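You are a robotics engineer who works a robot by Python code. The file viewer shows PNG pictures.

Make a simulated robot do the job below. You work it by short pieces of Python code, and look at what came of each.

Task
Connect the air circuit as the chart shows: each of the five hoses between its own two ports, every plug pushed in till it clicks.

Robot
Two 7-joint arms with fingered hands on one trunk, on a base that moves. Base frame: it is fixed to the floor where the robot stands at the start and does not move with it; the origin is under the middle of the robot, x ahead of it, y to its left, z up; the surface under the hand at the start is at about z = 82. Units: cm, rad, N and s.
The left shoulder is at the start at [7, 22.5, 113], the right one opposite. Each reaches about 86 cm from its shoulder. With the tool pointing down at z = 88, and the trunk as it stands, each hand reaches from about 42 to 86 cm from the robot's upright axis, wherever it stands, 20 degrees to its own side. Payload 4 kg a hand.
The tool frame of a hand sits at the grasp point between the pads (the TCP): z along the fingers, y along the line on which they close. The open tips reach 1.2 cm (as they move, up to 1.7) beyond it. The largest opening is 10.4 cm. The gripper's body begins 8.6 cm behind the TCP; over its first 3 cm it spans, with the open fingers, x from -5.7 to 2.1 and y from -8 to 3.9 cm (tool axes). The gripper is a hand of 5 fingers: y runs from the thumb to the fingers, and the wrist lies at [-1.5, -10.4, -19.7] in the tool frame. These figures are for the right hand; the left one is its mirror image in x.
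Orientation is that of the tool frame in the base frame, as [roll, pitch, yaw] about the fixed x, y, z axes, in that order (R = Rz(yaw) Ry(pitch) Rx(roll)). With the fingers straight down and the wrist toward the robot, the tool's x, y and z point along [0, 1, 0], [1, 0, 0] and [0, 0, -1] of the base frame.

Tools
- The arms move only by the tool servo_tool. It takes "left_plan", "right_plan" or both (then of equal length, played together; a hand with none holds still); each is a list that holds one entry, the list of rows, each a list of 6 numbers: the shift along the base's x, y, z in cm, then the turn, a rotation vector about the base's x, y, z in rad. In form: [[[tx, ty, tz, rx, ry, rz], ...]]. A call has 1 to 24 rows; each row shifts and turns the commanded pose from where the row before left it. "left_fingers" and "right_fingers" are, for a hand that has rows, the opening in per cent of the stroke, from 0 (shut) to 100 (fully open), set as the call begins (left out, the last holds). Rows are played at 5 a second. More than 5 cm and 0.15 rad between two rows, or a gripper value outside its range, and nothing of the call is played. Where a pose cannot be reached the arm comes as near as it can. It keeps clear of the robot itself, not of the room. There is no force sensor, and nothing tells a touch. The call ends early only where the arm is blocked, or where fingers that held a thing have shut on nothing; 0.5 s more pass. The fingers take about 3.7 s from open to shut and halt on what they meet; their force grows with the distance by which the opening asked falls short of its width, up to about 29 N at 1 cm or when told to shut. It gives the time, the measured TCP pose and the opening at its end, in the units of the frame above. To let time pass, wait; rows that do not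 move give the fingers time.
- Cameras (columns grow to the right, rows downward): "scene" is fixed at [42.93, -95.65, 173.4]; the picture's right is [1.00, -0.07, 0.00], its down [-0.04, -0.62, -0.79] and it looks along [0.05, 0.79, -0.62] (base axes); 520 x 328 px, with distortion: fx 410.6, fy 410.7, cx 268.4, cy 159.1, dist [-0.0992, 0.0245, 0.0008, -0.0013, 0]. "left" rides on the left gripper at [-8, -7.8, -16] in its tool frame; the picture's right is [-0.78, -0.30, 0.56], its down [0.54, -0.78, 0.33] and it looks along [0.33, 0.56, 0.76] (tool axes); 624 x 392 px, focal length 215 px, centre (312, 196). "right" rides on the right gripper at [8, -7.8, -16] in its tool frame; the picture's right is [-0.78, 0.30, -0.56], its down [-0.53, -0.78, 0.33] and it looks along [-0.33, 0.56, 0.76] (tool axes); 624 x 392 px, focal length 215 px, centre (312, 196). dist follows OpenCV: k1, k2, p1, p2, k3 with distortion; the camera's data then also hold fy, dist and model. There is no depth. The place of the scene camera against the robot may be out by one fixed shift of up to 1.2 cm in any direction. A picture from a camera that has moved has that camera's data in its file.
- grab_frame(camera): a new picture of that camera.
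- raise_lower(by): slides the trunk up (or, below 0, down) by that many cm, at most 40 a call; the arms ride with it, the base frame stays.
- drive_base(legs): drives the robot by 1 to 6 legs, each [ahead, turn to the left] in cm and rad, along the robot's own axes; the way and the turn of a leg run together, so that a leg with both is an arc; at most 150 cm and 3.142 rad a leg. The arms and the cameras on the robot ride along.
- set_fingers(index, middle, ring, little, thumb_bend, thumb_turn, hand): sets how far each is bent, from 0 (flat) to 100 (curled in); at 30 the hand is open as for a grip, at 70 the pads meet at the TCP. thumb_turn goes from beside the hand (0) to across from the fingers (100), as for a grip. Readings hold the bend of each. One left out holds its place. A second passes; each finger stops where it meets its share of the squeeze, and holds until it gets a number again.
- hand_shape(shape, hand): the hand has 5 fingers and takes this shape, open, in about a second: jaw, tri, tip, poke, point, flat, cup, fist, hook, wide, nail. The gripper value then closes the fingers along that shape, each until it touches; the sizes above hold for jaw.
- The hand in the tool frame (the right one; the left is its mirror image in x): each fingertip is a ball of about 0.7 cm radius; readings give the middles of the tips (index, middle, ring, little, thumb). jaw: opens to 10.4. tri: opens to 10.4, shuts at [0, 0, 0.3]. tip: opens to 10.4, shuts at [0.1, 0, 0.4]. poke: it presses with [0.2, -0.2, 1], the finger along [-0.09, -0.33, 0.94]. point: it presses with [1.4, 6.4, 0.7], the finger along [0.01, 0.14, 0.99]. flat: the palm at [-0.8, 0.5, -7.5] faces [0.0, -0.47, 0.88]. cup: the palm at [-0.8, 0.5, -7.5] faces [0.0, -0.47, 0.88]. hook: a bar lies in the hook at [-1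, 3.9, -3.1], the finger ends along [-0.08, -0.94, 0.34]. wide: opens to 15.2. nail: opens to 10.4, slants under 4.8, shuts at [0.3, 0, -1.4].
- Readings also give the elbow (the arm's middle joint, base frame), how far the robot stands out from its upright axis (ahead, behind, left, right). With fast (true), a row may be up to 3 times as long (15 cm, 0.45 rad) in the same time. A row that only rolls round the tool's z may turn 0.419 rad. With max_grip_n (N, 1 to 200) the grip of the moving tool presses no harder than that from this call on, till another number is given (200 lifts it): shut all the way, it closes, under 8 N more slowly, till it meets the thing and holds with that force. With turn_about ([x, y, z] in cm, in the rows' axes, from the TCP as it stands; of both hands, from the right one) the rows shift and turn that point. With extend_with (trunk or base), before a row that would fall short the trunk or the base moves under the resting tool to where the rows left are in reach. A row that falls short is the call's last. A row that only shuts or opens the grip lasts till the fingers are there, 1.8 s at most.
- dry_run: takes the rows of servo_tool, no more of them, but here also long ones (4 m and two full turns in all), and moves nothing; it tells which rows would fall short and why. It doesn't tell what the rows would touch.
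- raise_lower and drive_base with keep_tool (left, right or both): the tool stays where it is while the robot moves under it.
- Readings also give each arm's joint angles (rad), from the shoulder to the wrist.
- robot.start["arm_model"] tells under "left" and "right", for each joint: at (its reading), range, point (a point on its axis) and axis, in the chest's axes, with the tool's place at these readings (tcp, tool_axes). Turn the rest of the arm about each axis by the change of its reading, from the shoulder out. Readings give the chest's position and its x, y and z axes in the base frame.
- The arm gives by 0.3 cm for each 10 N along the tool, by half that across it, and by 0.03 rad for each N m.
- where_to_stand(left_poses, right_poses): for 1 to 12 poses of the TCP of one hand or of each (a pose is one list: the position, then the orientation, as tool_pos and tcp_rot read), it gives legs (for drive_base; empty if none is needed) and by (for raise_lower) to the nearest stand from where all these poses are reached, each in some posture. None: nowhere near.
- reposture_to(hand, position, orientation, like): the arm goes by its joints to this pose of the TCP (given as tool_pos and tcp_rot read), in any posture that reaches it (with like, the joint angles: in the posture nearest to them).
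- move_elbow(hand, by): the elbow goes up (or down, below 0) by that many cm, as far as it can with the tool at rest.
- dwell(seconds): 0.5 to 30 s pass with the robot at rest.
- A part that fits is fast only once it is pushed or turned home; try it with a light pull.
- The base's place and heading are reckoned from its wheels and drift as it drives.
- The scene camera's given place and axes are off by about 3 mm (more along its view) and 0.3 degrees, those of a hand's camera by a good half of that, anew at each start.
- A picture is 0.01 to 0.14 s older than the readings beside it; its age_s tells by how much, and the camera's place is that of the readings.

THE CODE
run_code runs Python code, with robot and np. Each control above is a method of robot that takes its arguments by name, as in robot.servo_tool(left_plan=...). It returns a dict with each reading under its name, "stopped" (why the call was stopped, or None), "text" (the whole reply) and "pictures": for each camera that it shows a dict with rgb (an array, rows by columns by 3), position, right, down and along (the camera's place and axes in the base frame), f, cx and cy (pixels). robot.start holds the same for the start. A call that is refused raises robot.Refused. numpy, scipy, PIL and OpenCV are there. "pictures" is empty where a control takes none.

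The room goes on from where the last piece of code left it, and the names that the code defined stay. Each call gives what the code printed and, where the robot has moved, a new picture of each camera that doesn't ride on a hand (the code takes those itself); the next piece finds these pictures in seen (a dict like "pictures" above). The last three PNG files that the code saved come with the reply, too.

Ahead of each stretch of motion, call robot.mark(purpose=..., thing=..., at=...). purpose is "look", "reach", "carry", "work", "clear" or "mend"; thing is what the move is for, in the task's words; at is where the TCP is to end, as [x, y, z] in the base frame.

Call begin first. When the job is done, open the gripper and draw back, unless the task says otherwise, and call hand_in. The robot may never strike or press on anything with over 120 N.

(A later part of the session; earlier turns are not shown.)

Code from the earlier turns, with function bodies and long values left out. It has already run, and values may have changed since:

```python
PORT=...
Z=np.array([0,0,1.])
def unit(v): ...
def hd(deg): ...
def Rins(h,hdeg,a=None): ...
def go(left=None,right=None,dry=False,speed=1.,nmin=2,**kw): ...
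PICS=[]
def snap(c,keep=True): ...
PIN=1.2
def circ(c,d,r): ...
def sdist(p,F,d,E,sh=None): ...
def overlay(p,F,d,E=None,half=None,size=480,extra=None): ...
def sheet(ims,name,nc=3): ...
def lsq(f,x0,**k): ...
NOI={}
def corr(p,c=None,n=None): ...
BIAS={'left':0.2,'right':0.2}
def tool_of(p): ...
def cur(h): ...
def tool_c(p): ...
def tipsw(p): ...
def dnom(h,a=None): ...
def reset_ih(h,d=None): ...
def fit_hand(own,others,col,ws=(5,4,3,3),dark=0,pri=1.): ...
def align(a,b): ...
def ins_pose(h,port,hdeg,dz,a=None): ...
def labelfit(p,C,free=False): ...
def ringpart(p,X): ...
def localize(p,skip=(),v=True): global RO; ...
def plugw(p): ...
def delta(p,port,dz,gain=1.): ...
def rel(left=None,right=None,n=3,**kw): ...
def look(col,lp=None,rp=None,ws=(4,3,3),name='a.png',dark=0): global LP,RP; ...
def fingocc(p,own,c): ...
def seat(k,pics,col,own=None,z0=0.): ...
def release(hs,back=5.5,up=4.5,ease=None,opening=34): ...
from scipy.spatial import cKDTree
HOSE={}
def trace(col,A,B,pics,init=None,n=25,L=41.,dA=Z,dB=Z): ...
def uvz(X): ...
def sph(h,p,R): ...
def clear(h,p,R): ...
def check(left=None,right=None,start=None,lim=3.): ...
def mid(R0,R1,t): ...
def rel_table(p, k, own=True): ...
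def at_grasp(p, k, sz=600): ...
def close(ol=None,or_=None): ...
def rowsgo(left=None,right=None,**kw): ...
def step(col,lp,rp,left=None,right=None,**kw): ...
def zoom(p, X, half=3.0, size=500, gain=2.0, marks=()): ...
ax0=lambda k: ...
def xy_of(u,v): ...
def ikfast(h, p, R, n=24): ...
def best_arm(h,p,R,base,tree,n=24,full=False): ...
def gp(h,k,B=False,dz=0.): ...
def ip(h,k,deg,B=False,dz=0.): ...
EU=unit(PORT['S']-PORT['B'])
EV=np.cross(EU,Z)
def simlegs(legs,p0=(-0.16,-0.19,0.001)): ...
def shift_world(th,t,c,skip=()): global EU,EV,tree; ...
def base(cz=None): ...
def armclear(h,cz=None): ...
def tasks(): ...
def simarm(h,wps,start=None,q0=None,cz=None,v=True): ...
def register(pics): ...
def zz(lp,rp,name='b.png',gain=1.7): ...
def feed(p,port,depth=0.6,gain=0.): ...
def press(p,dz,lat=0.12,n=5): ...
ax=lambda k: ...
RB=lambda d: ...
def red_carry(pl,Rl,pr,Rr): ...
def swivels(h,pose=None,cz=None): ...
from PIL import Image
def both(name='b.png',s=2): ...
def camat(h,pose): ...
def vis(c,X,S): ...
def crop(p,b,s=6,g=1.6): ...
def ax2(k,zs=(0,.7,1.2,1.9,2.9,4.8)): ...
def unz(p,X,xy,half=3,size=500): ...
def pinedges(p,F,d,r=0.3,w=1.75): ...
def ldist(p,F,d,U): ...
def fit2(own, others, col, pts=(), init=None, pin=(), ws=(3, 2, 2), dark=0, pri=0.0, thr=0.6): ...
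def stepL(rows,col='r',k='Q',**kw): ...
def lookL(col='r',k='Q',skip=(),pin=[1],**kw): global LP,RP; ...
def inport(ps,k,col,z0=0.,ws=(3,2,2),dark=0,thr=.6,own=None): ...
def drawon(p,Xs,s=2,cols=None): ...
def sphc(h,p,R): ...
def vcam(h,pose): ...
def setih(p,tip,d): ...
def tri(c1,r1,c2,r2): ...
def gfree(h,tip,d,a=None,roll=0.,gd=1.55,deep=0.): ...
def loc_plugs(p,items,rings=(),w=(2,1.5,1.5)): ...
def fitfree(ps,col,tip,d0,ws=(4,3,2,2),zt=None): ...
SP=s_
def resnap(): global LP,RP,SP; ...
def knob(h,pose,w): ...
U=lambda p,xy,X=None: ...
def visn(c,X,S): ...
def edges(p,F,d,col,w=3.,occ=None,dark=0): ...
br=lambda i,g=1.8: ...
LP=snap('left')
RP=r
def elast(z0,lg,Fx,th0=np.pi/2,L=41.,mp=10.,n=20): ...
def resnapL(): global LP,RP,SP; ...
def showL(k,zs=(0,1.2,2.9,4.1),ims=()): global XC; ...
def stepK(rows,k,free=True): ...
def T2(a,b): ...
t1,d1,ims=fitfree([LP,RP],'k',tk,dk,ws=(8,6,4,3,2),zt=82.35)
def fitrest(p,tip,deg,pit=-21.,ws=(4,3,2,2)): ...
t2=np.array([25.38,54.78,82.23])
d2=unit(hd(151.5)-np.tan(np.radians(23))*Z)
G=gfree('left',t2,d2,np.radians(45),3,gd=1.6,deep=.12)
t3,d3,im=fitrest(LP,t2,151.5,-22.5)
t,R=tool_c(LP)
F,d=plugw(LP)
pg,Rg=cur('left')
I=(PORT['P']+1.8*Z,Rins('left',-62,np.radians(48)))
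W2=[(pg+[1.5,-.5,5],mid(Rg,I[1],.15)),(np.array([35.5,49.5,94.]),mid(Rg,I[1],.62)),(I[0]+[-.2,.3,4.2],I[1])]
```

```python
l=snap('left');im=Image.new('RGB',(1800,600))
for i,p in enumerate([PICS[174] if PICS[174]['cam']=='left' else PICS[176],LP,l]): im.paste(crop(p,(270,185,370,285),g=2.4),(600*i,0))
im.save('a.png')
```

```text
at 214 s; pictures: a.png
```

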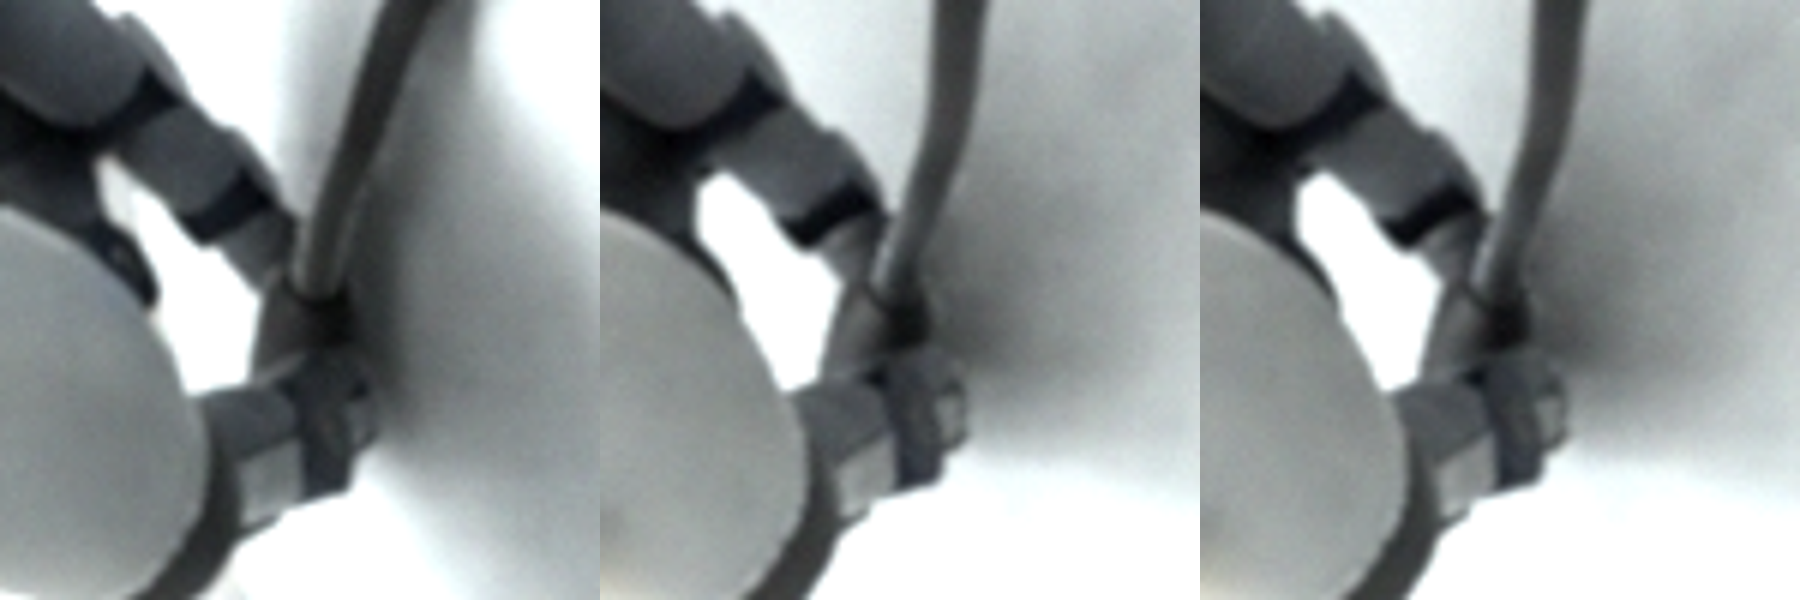

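```python
I=(PORT['P']+1.8*Z,Rins('left',-66,np.radians(47)));W2=[(pg+[1.5,-.5,5],mid(Rg,I[1],.15)),(np.array([35.5,49.5,94.]),mid(Rg,I[1],.62)),(I[0]+[-.1,.1,4.2],I[1])]
robot.mark(purpose='carry',thing='black hose, second plug to supply P',at=[float(x) for x in W2[-1][0]])
go(W2,None,speed=0.65);resnapL();both()
XC=PORT['P']+5.5*Z
mk=[[PORT['P'],PORT['P']+8*Z]]+[[PORT['P']+z*Z-.15*e,PORT['P']+z*Z+.15*e] for z in (3,4.2,7.1) for e in (EU,EV)]
sheet([zoom(p,XC,3,size=600,gain=g,marks=mk) for p,g in zip((LP,RP,SP),(2.4,1.6,1.6))],'a.png',3)
```

```text
left err [ 0.11  0.08 -0.13] [0.003, 0.003, -0.002]
left t 218.1 p [43.39 43.66 93.16] q [ 1.01  0.66 -2.01  2.08 -0.31 -0.89  2.55] el [ 19.  80. 119.] w 0.73 idx [-0.1   0.86  0.44] th [ 0.08 -1.29  0.26] chest [7.66, 30.05, 134.55]
201 left shift [-0.08 -0.02 -0.03] [ 0.57 -0.23  0.6 ] Q:lab:0.06 S:part19:1.22 S:lab:0.11 X:lab:0.09 B:lab:0.07 L:lab:0.04
at 218 s; pictures: scene, b.png, a.png
```

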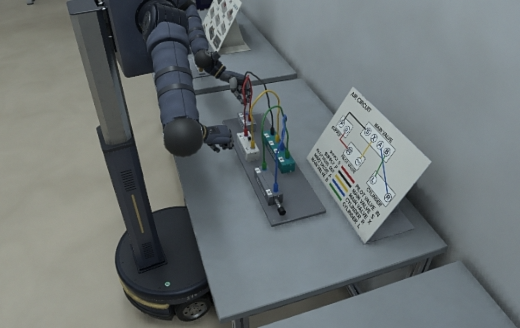

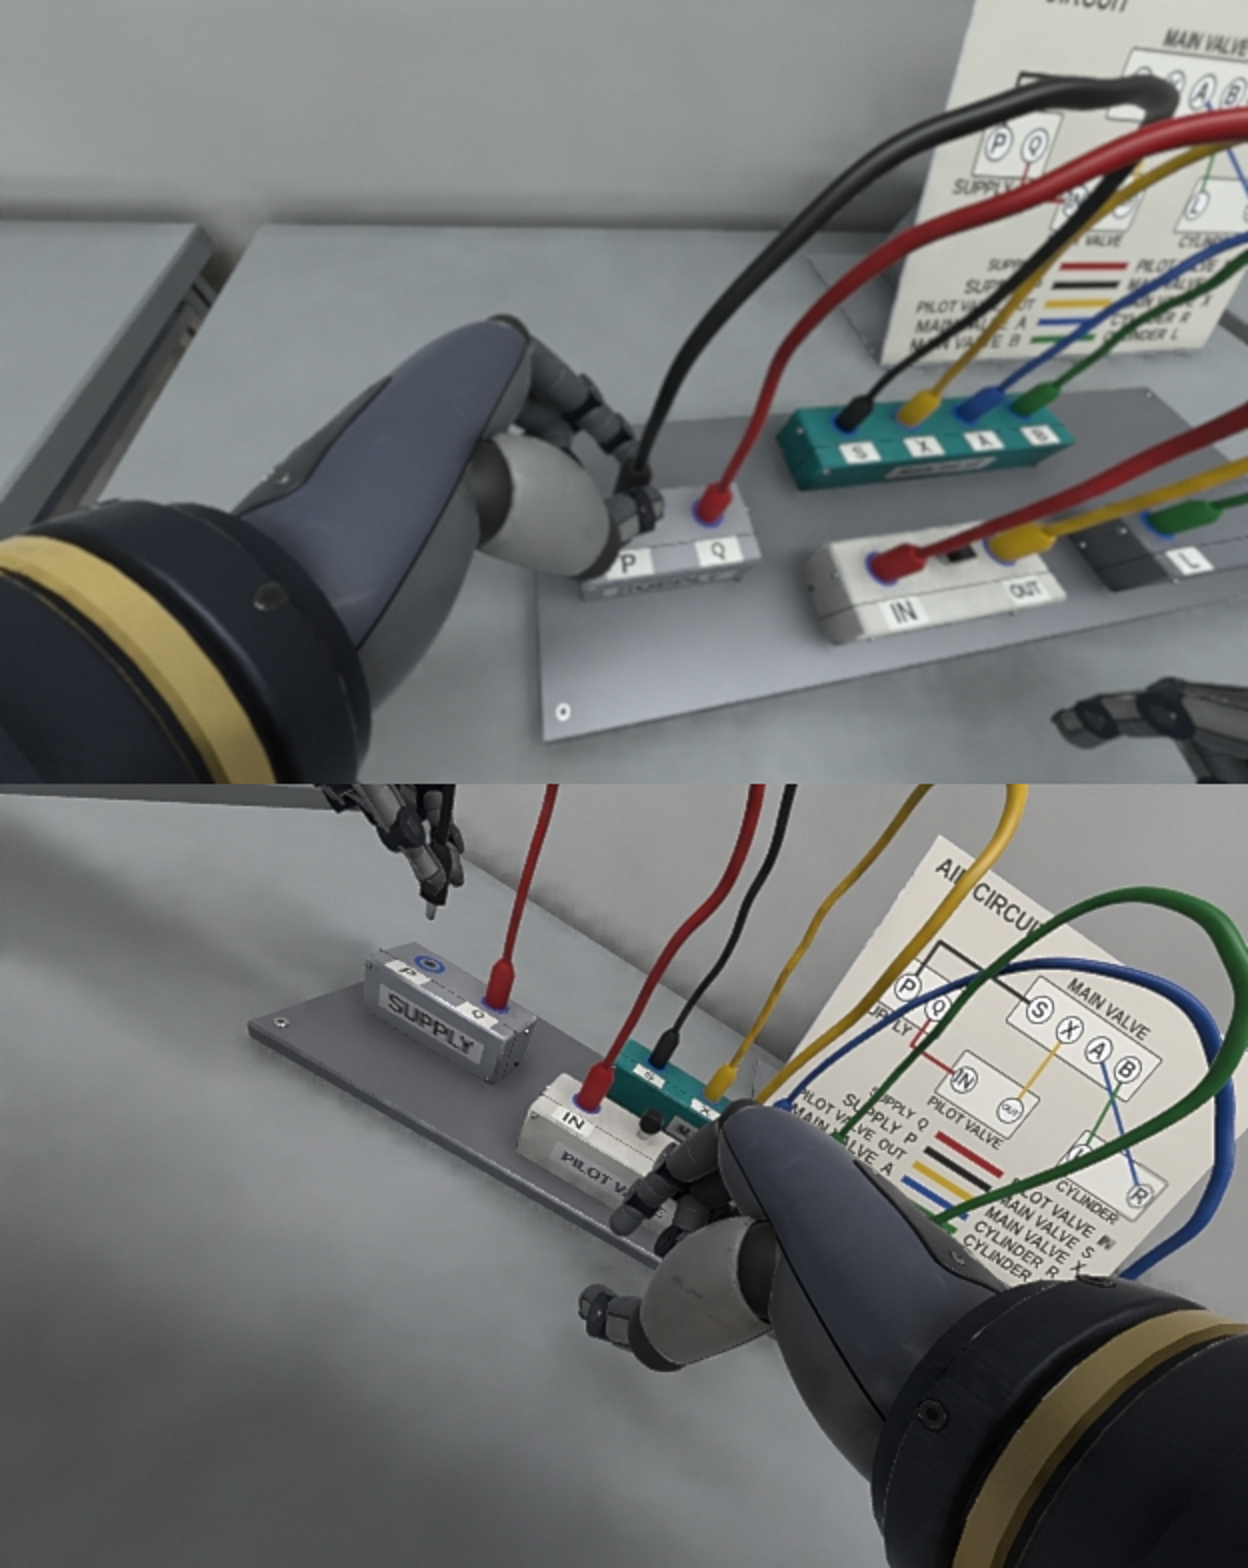

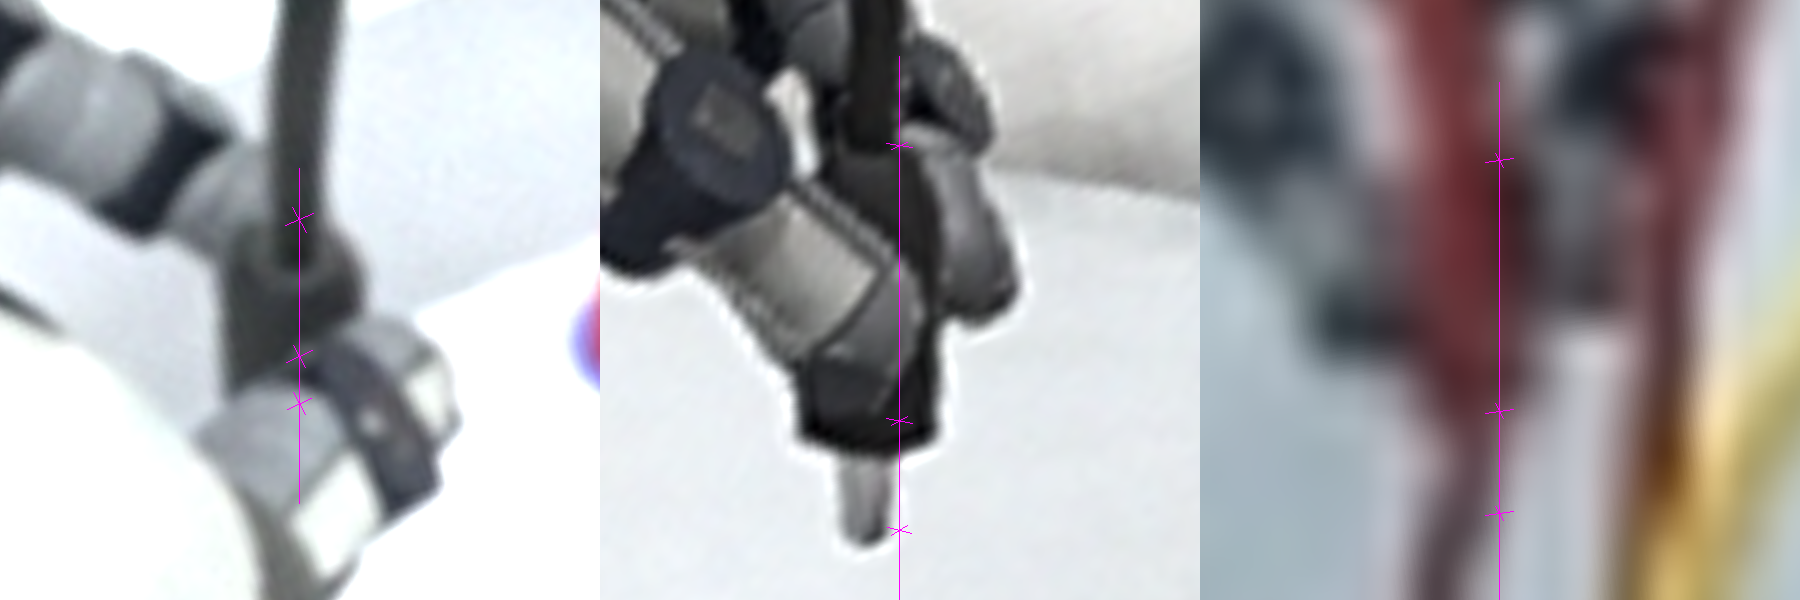

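```python
def resnapL():
    global LP,RP,SP
    LP=localize(snap('left'),skip=('Q','IN','S','X','A','B','OUT','L','R'));r=snap('right');NOI[r['id']]=NOI[RP['id']];RP=r;s_=snap('scene');NOI[s_['id']]=NOI[SP['id']];SP=s_
localize(LP,skip=('Q','IN','S','X','A','B','OUT','L','R'))
pts=[(0,-2.9,U(LP,[293,250]),.7),(1,-2.9,U(RP,[272,148]),.5),(1,PIN,U(RP,[263,547]),.3)];KD=42
F,d,ims=fit2(LP,[RP,SP],'k',pts,init=(PORT['P']+[-.35,.05,4.2],-Z),use=[0,1],pin=[1],ws=(2.5,2,2));sheet([br(i) for i in ims],'b.png',3)
HL=ins_pose('left','P',-66,0.45,np.radians(47));SL=ins_pose('left','P',-66,-1.2,np.radians(47));check([HL,SL],None,lim=4);simarm('left',[HL,SL]);dl=HL[0]-cur('left')[0];print(dl)
if np.degrees(np.arccos(-d[2]))<7 and np.hypot(*dl[:2])<.8:
    off=tool_c(LP)[0]-cur('left')[0];go([(HL[0]-off,HL[1])],None,nmin=5);resnapL()
    F,d,ims=fit2(LP,[RP,SP],'k',use=[0,1],pin=[1],ws=(3,2.5,2,2),pri=.2);showL('P',(0,.45,1.65,4.55),ims)
```

```text
201 left shift [-0.08 -0.03 -0.02] [0.36 0.05 0.33] Q:lab:0.06 S:lab:0.03 X:lab:0.02 B:lab:0.07 L:lab:0.03
left d [-0.037, -0.006, -0.999] | tool F [ 1.24 -0.25  1.22] tip [ 2.06 -0.29  2.09] a 46.7 side -2.0 sd tip [0.06 0.07 0.03] [(27, -0.15, 0.27), (51, -0.09, 0.2)] {1: (5, np.float64(0.05))}
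   >> P tip off [-0.39  0.11  2.92] face off [-0.35  0.12  4.12] lean 2.1
clear: left box 0.5 ttip @1.00; left hose r 3.8 ttip @0.98
left arm-hose 21.1 @1.00 el [ 18.  78. 117.] | end el [ 18.  78. 117.] q [ 0.91  0.62 -1.99  1.94 -0.47 -0.83  2.63] | min elbow z 117 margin 0.37 err 0.000
[ 0.2  -0.17 -2.48]
left err [-0.13  0.    0.23] [0.002, -0.0, 0.005]
left t 219.5 p [43.54 43.53 90.93] q [ 0.9   0.65 -1.95  2.   -0.42 -0.86  2.55] el [ 18.  79. 117.] w 0.73 idx [-0.1   0.86  0.44] th [ 0.08 -1.29  0.26] chest [7.65, 30.06, 134.53]
204 left shift [-0.06 -0.03 -0.07] [ 0.63 -0.17 -0.58] Q:lab:0.05 S:lab:0.07 X:lab:0.03 A:lab:0.04
left d [0.021, 0.016, -1.0] | tool F [ 1.3  -0.16  1.32] tip [ 2.13 -0.17  2.19] a 46.4 side -0.5 sd tip [0.06 0.05 0.03] [(27, -0.15, 0.2), (46, -0.09, 0.23)] {1: (7, np.float64(0.05))}
   >> P tip off [0.   0.04 0.51] face off [-0.02  0.02  1.71] lean 1.5
at 220 s; pictures: scene, b.png, a.png
```

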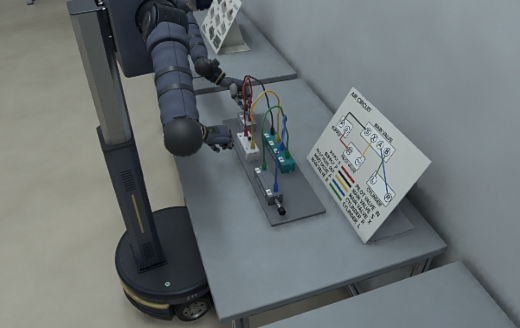

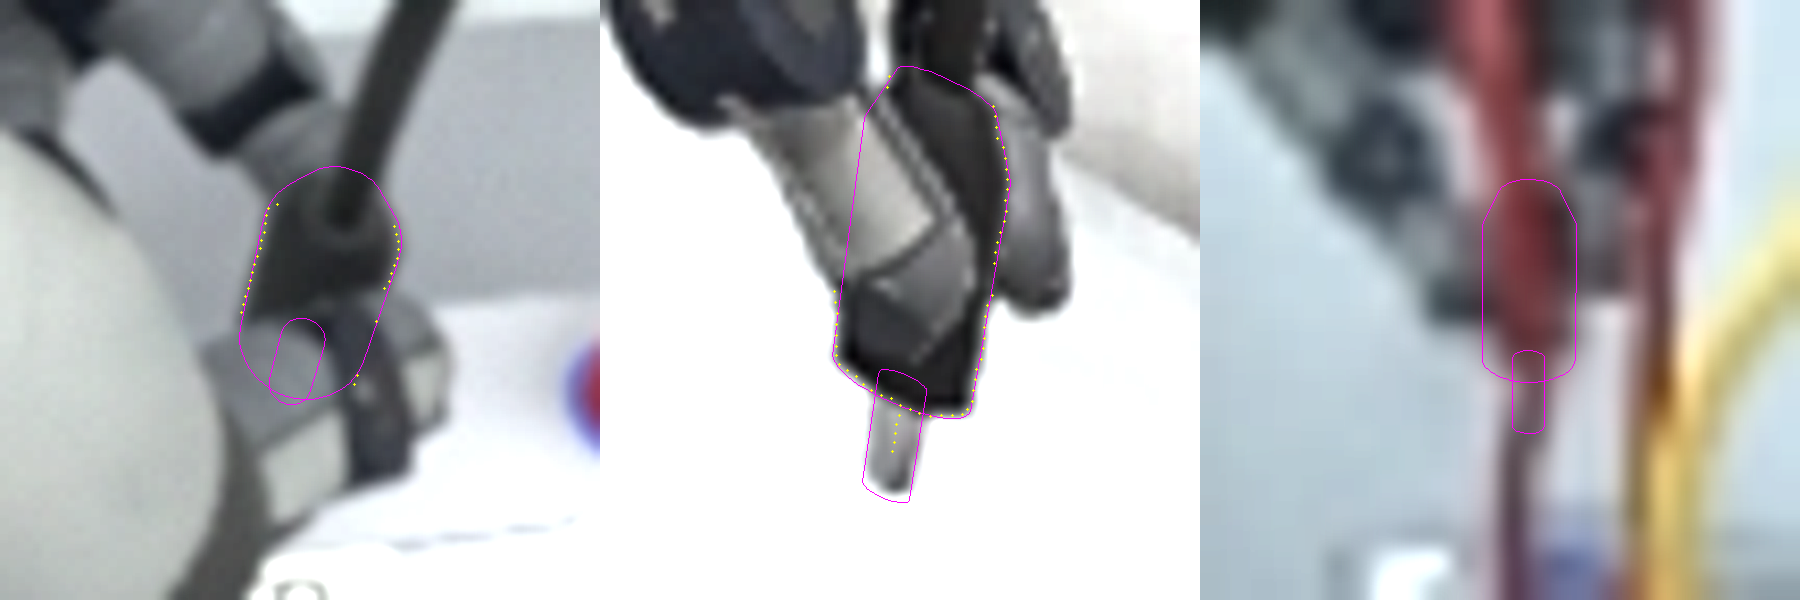

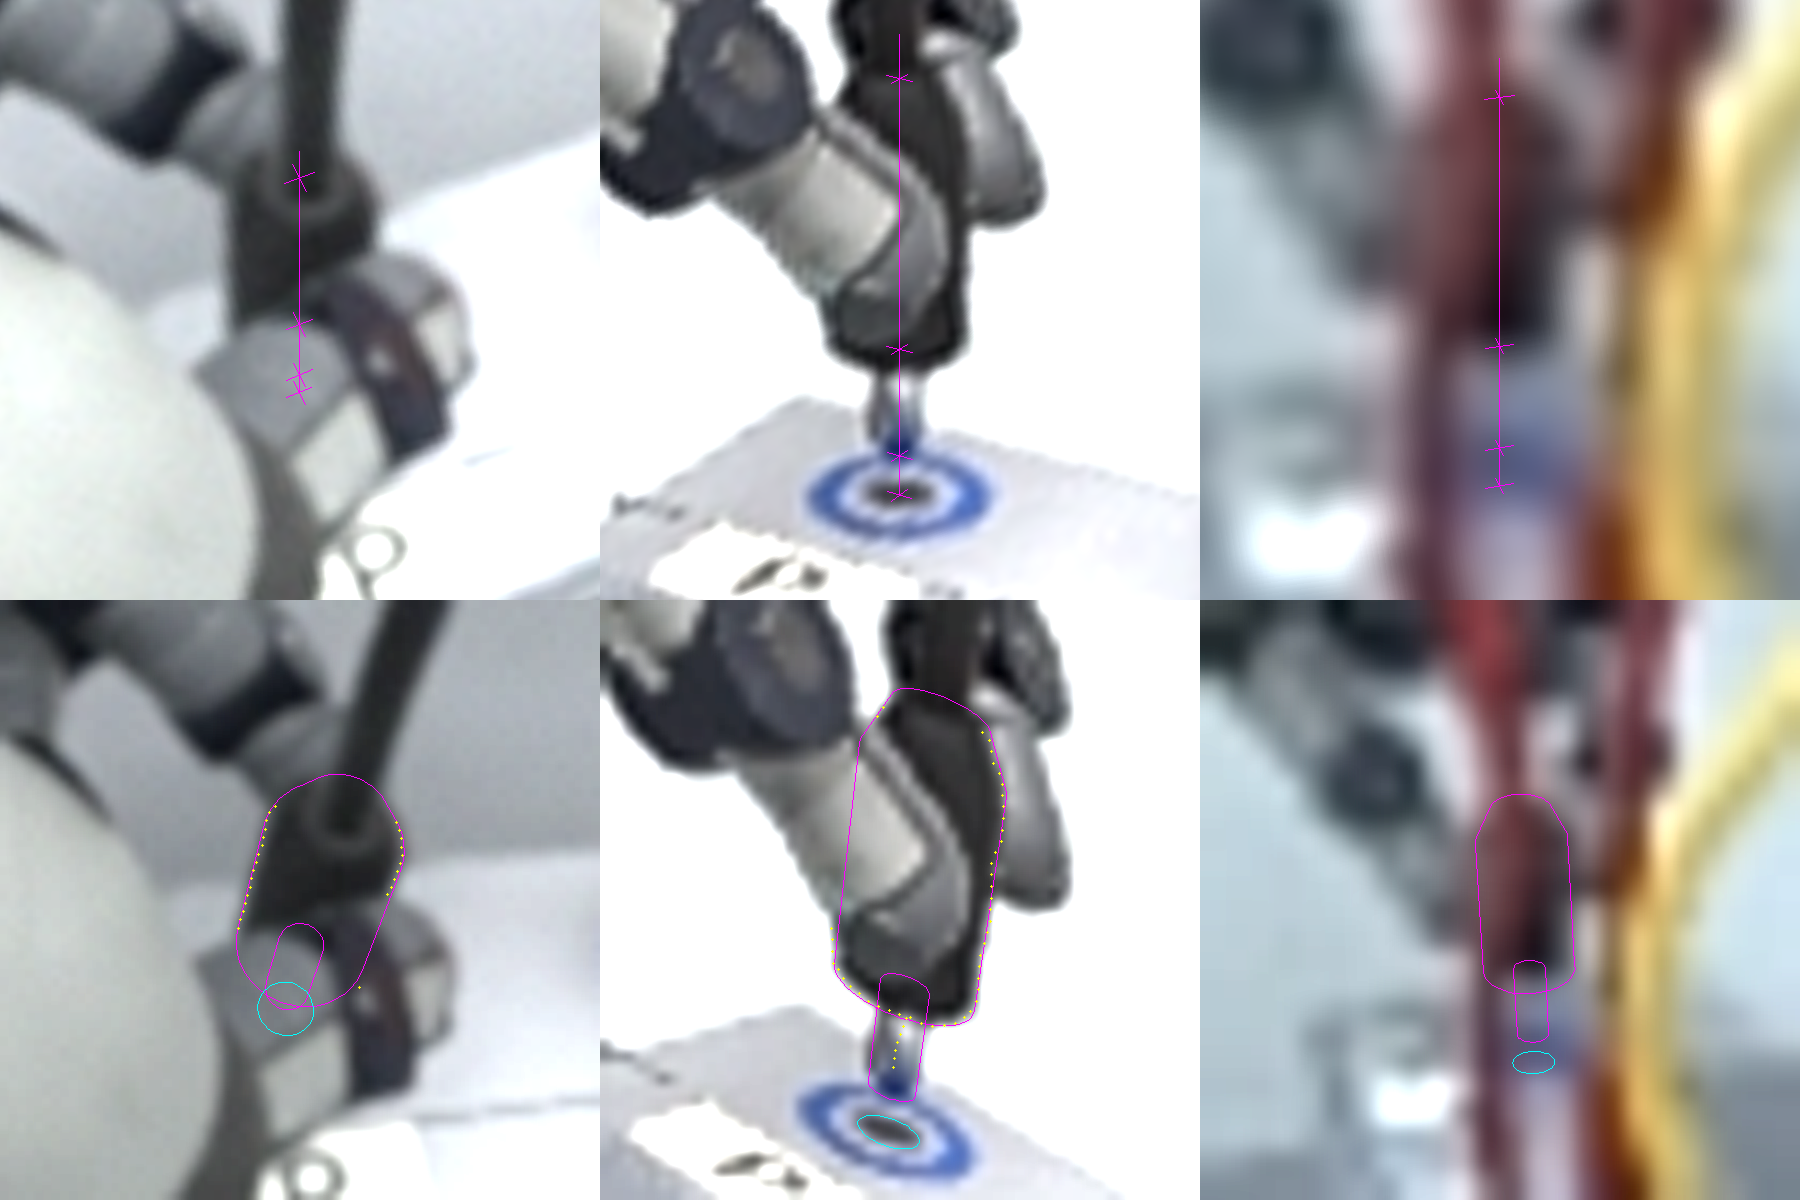

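```python
robot.mark(purpose='work',thing='black plug, push into supply P',at=[float(x) for x in cur('left')[0]-1.7*Z])
stepK(feed(LP,'P',.62,0.),'P')
```

```text
left t 221.0 p [43.66 43.33 90.1 ] q [ 0.87  0.64 -1.94  1.97 -0.44 -0.84  2.57] el [ 17.  78. 116.] w 0.74 idx [-0.1   0.86  0.44] th [-0.32 -1.28  0.18] chest [7.56, 30.03, 134.49]
207 left shift [-0.04  0.01 -0.07] [0.36 0.44 0.  ] Q:lab:0.03 S:lab:0.05 X:lab:0.01 A:lab:0.01
cmd [-0.   -0.04 -1.13] moved [ 0.14 -0.15 -0.83]
rigid face [ 0.13 -0.13  0.88]
left d [-0.084, -0.046, -0.995] | tool F [ 1.   -0.47  1.16] tip [ 1.82 -0.62  2.03] a 46.8 side -7.6 sd tip [0.11 0.09 0.03] [(24, -0.22, 0.12), (35, -0.08, 0.22)] {}
   >> P tip off [-0.22 -0.42 -0.01] face off [-0.12 -0.36  1.18] lean 5.5
at 221 s; pictures: scene, a.png
```

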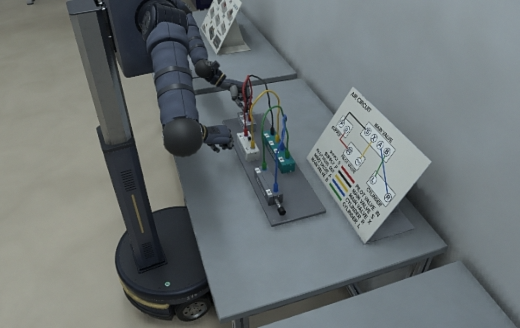

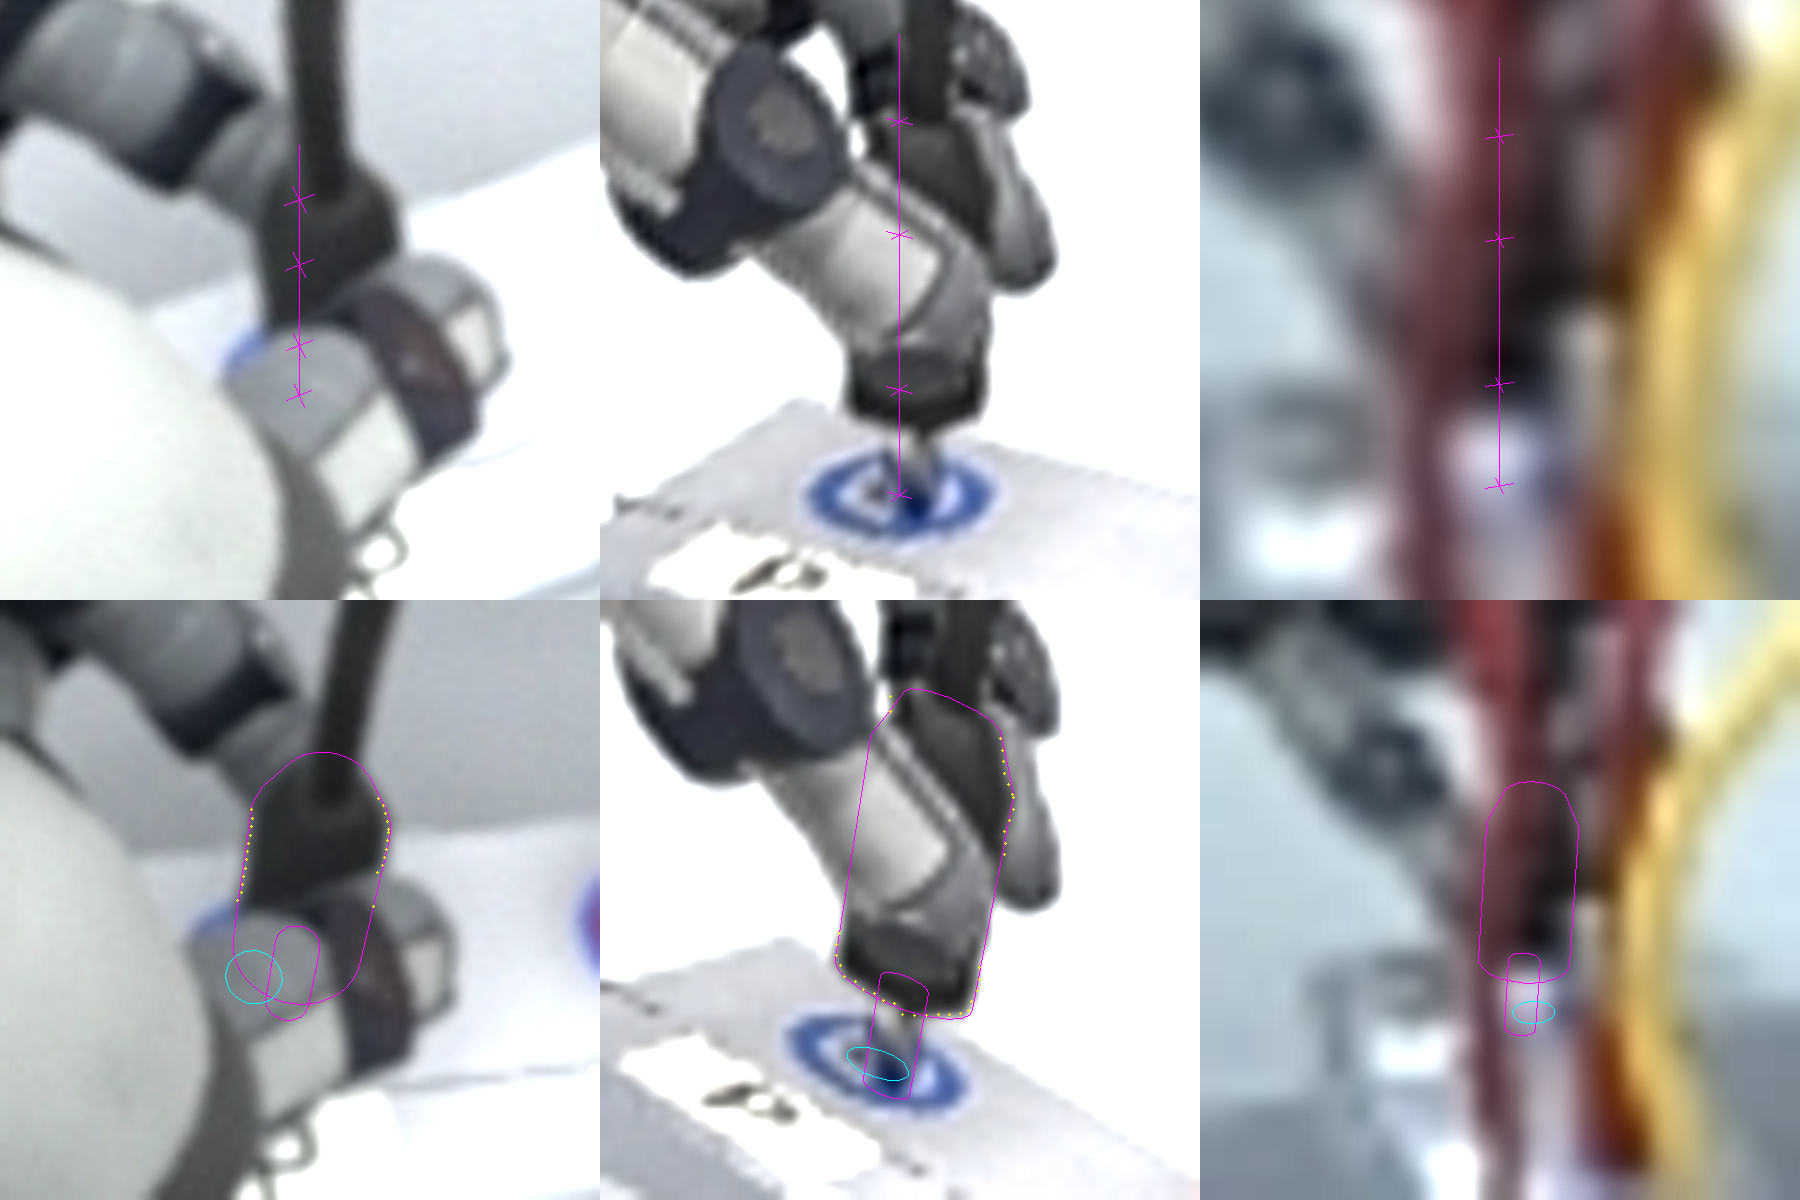

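```python
robot.mark(purpose='mend',thing='black plug, recentre over supply P',at=[float(x) for x in cur('left')[0]+[0,.3,.55]])
rowsgo([np.array([0,0,.35]),np.array([0.02,0.04,.35]),np.array([.03,.08,.13])],None);resnapL()
F,d,ims=fit2(LP,[RP,SP],'k',use=[0,1],pin=[1],ws=(4,3,2.5,2,2),pri=.2);showL('P',(0,.2,1.4,4.3),ims);print(tool_c(LP)[0],tool_c(PICS[204])[0])
```

```text
left t 222.0 p [43.69 43.64 90.49] q [ 0.88  0.65 -1.94  1.99 -0.42 -0.85  2.55] el [ 17.  79. 117.] w 0.73 idx [-0.1   0.86  0.44] th [-0.15 -1.37  0.19] chest [7.8, 30.08, 134.48]
210 left shift [-0.09 -0.09 -0.02] [0.2  0.04 0.88] Q:lab:0.07 S:lab:0.08 X:lab:0.02 A:lab:0.03 B:lab:0.10
left d [-0.039, -0.03, -0.999] | tool F [ 1.14 -0.38  1.23] tip [ 1.95 -0.48  2.11] a 47.4 side -4.7 sd tip [0.06 0.05 0.03] [(27, -0.23, 0.16), (43, -0.12, 0.18)] {1: (7, np.float64(0.03))}
   >> P tip off [-0.12 -0.11  0.29] face off [-0.07 -0.07  1.49] lean 2.8
[43.6  43.55 90.47] [43.47 43.5  90.86]
at 222 s; pictures: scene, a.png
```

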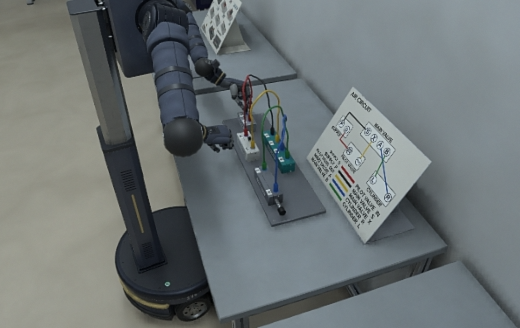

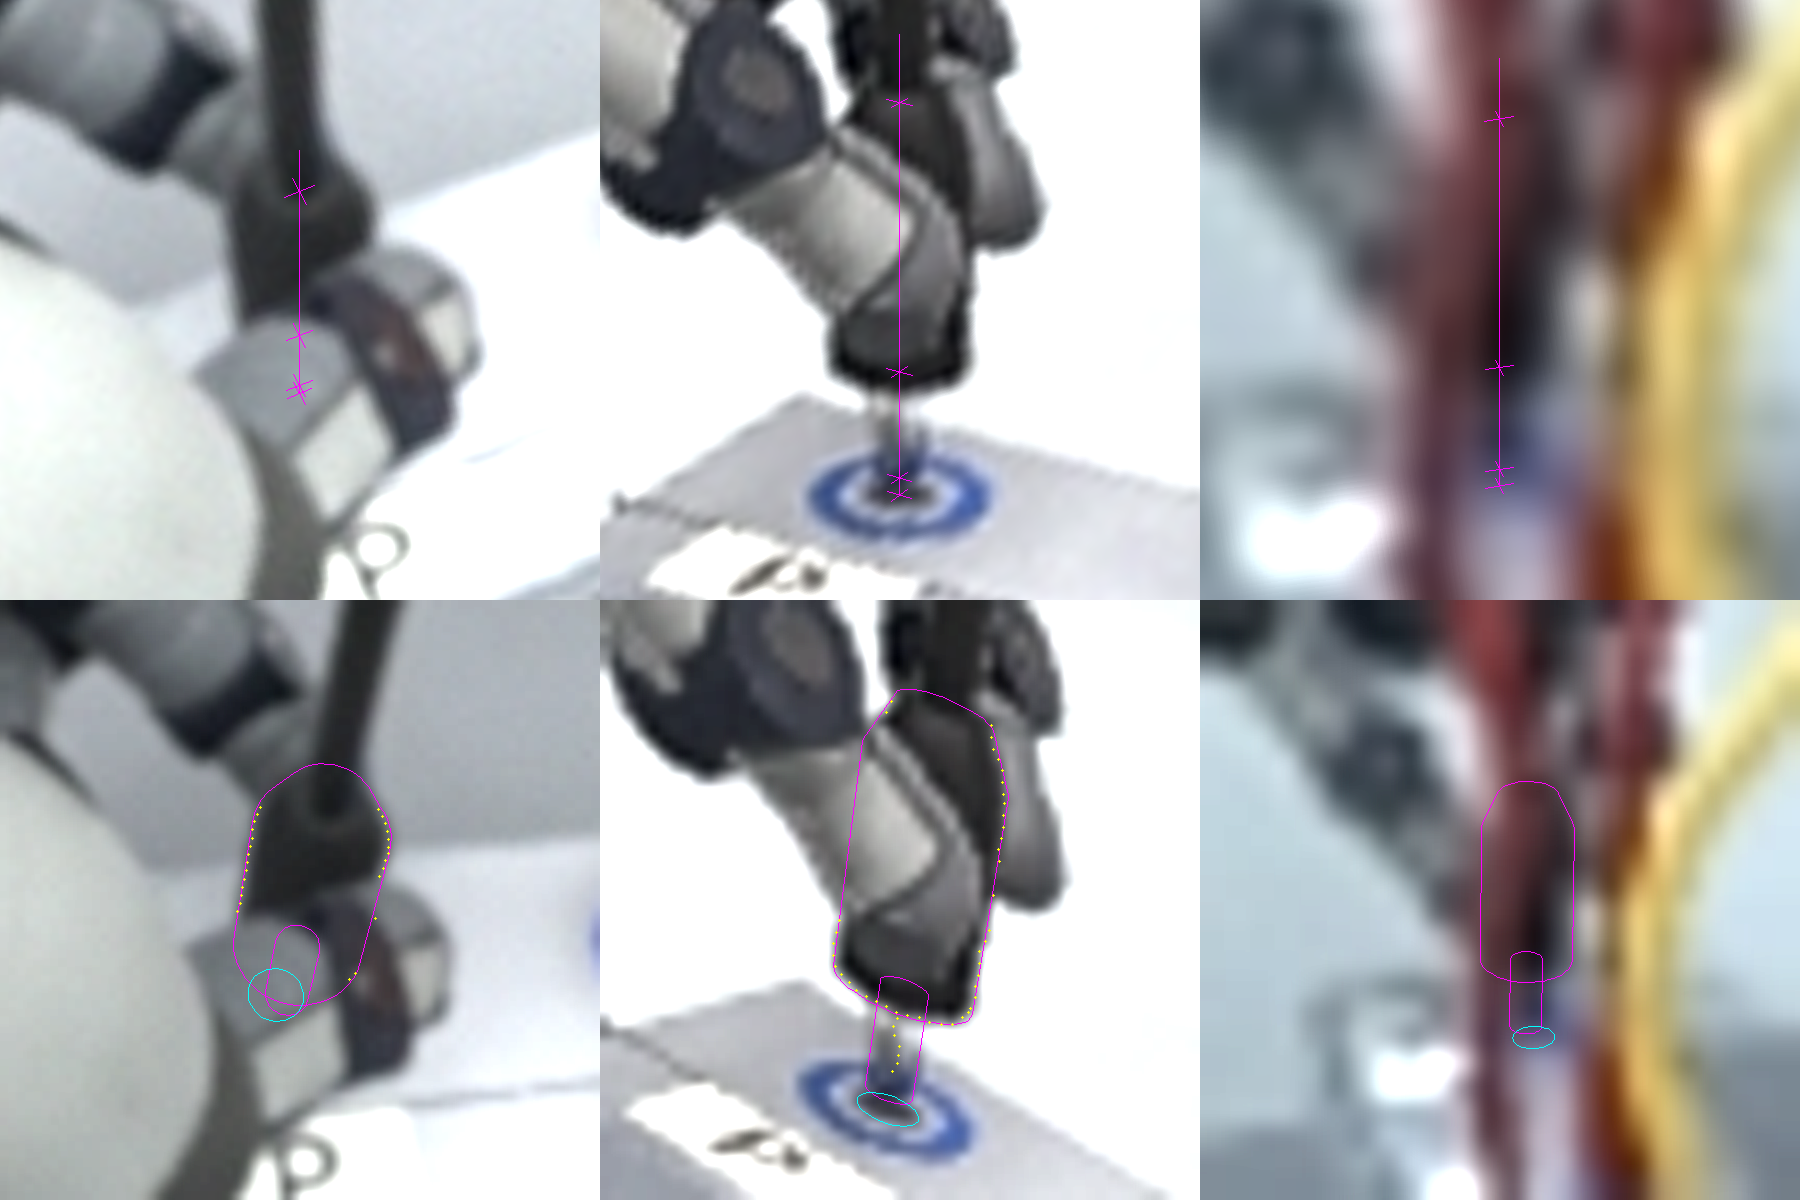

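```python
rowsgo([np.array([.07,.08,-.08]),np.array([.06,.06,-.12])],None);resnapL()
F,d,ims=fit2(LP,[RP,SP],'k',use=[0,1],pin=[1],ws=(3,2.5,2,2),pri=.2);showL('P',(0,1.3,4.2),ims);print(tool_c(LP)[0])
```

```text
left t 223.1 p [43.88 43.79 90.35] q [ 0.88  0.65 -1.94  1.98 -0.43 -0.84  2.55] el [ 17.  79. 117.] w 0.72 idx [-0.3   0.89  0.49] th [ 0.48 -1.2   0.16] chest [7.8, 30.09, 134.49]
213 left shift [-0.15 -0.1  -0.05] [ 0.37 -0.13  0.51] Q:lab:0.10 S:lab:0.03 X:lab:0.04 B:lab:0.02
left d [0.203, 0.096, -0.974] | tool F [1.43 0.24 1.14] tip [2.24 0.47 2.  ] a 46.5 side 11.0 sd tip [0.05 0.04 0.04] [(25, -0.21, 0.12), (35, -0.09, 0.22)] {1: (6, np.float64(-0.08))}
   >> P tip off [0.76 0.68 0.04] face off [0.51 0.56 1.21] lean 13.0
[43.72 43.68 90.3 ]
at 223 s; pictures: scene, a.png
```

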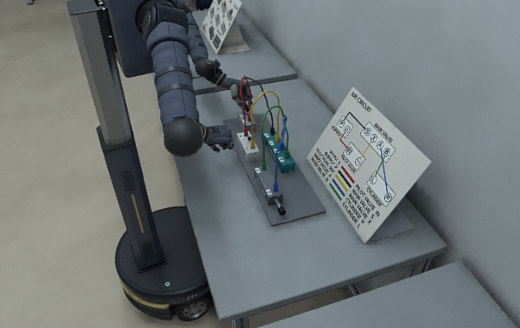

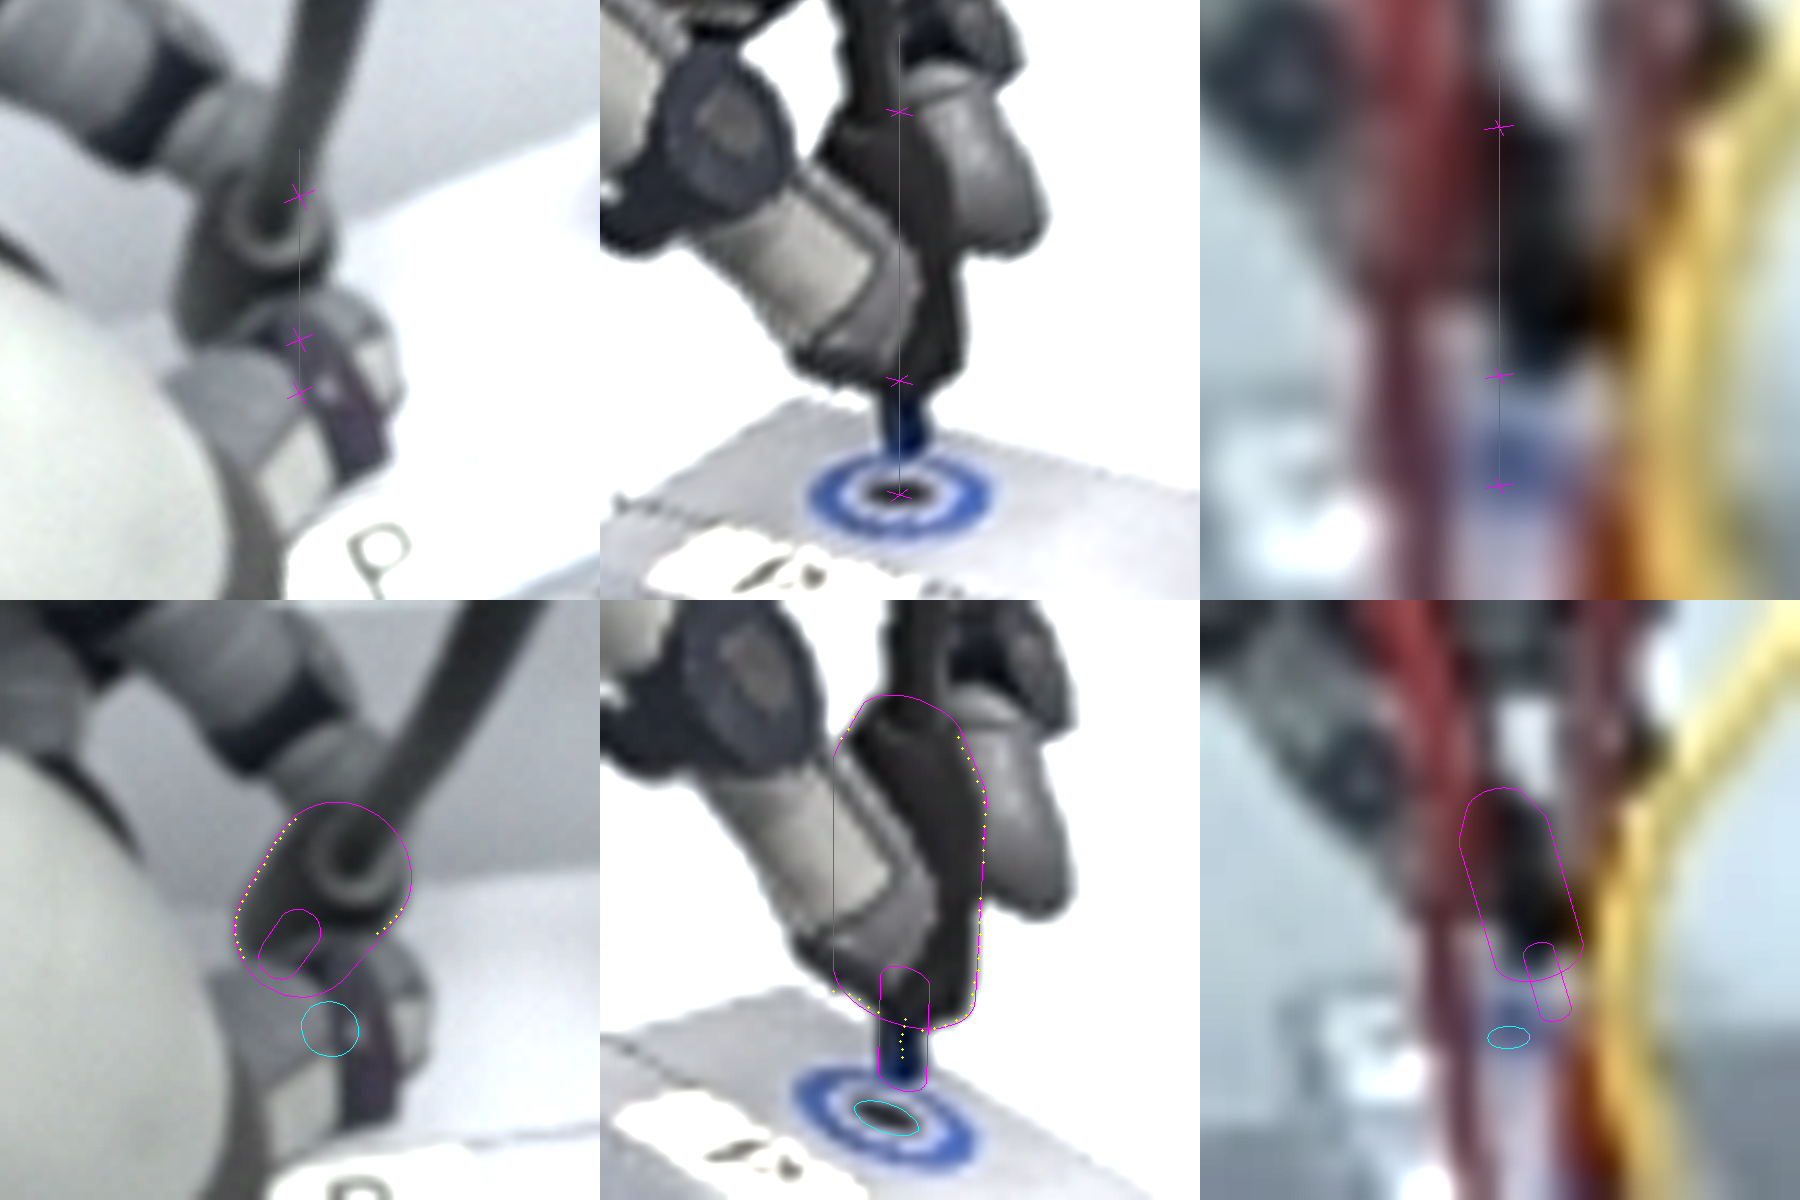

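```python
def series(k,n=4,g=(2.2,1.6)):
    global LP,RP
    LL=[];RR=[]
    for i in range(n):
        l=snap('left');r=snap('right');NOI[l['id']]=NOI[LP['id']];NOI[r['id']]=NOI[RP['id']];LL.append(l);RR.append(r)
    LP,RP=LL[-1],RR[-1]
    sheet([zoom(p,PORT[k]+2.2*Z,3,size=450,gain=g[p['cam']=='right'],marks=ax(k)) for p in LL+RR],'a.png',n)
series('P')
```

```text
at 223 s; pictures: a.png
```

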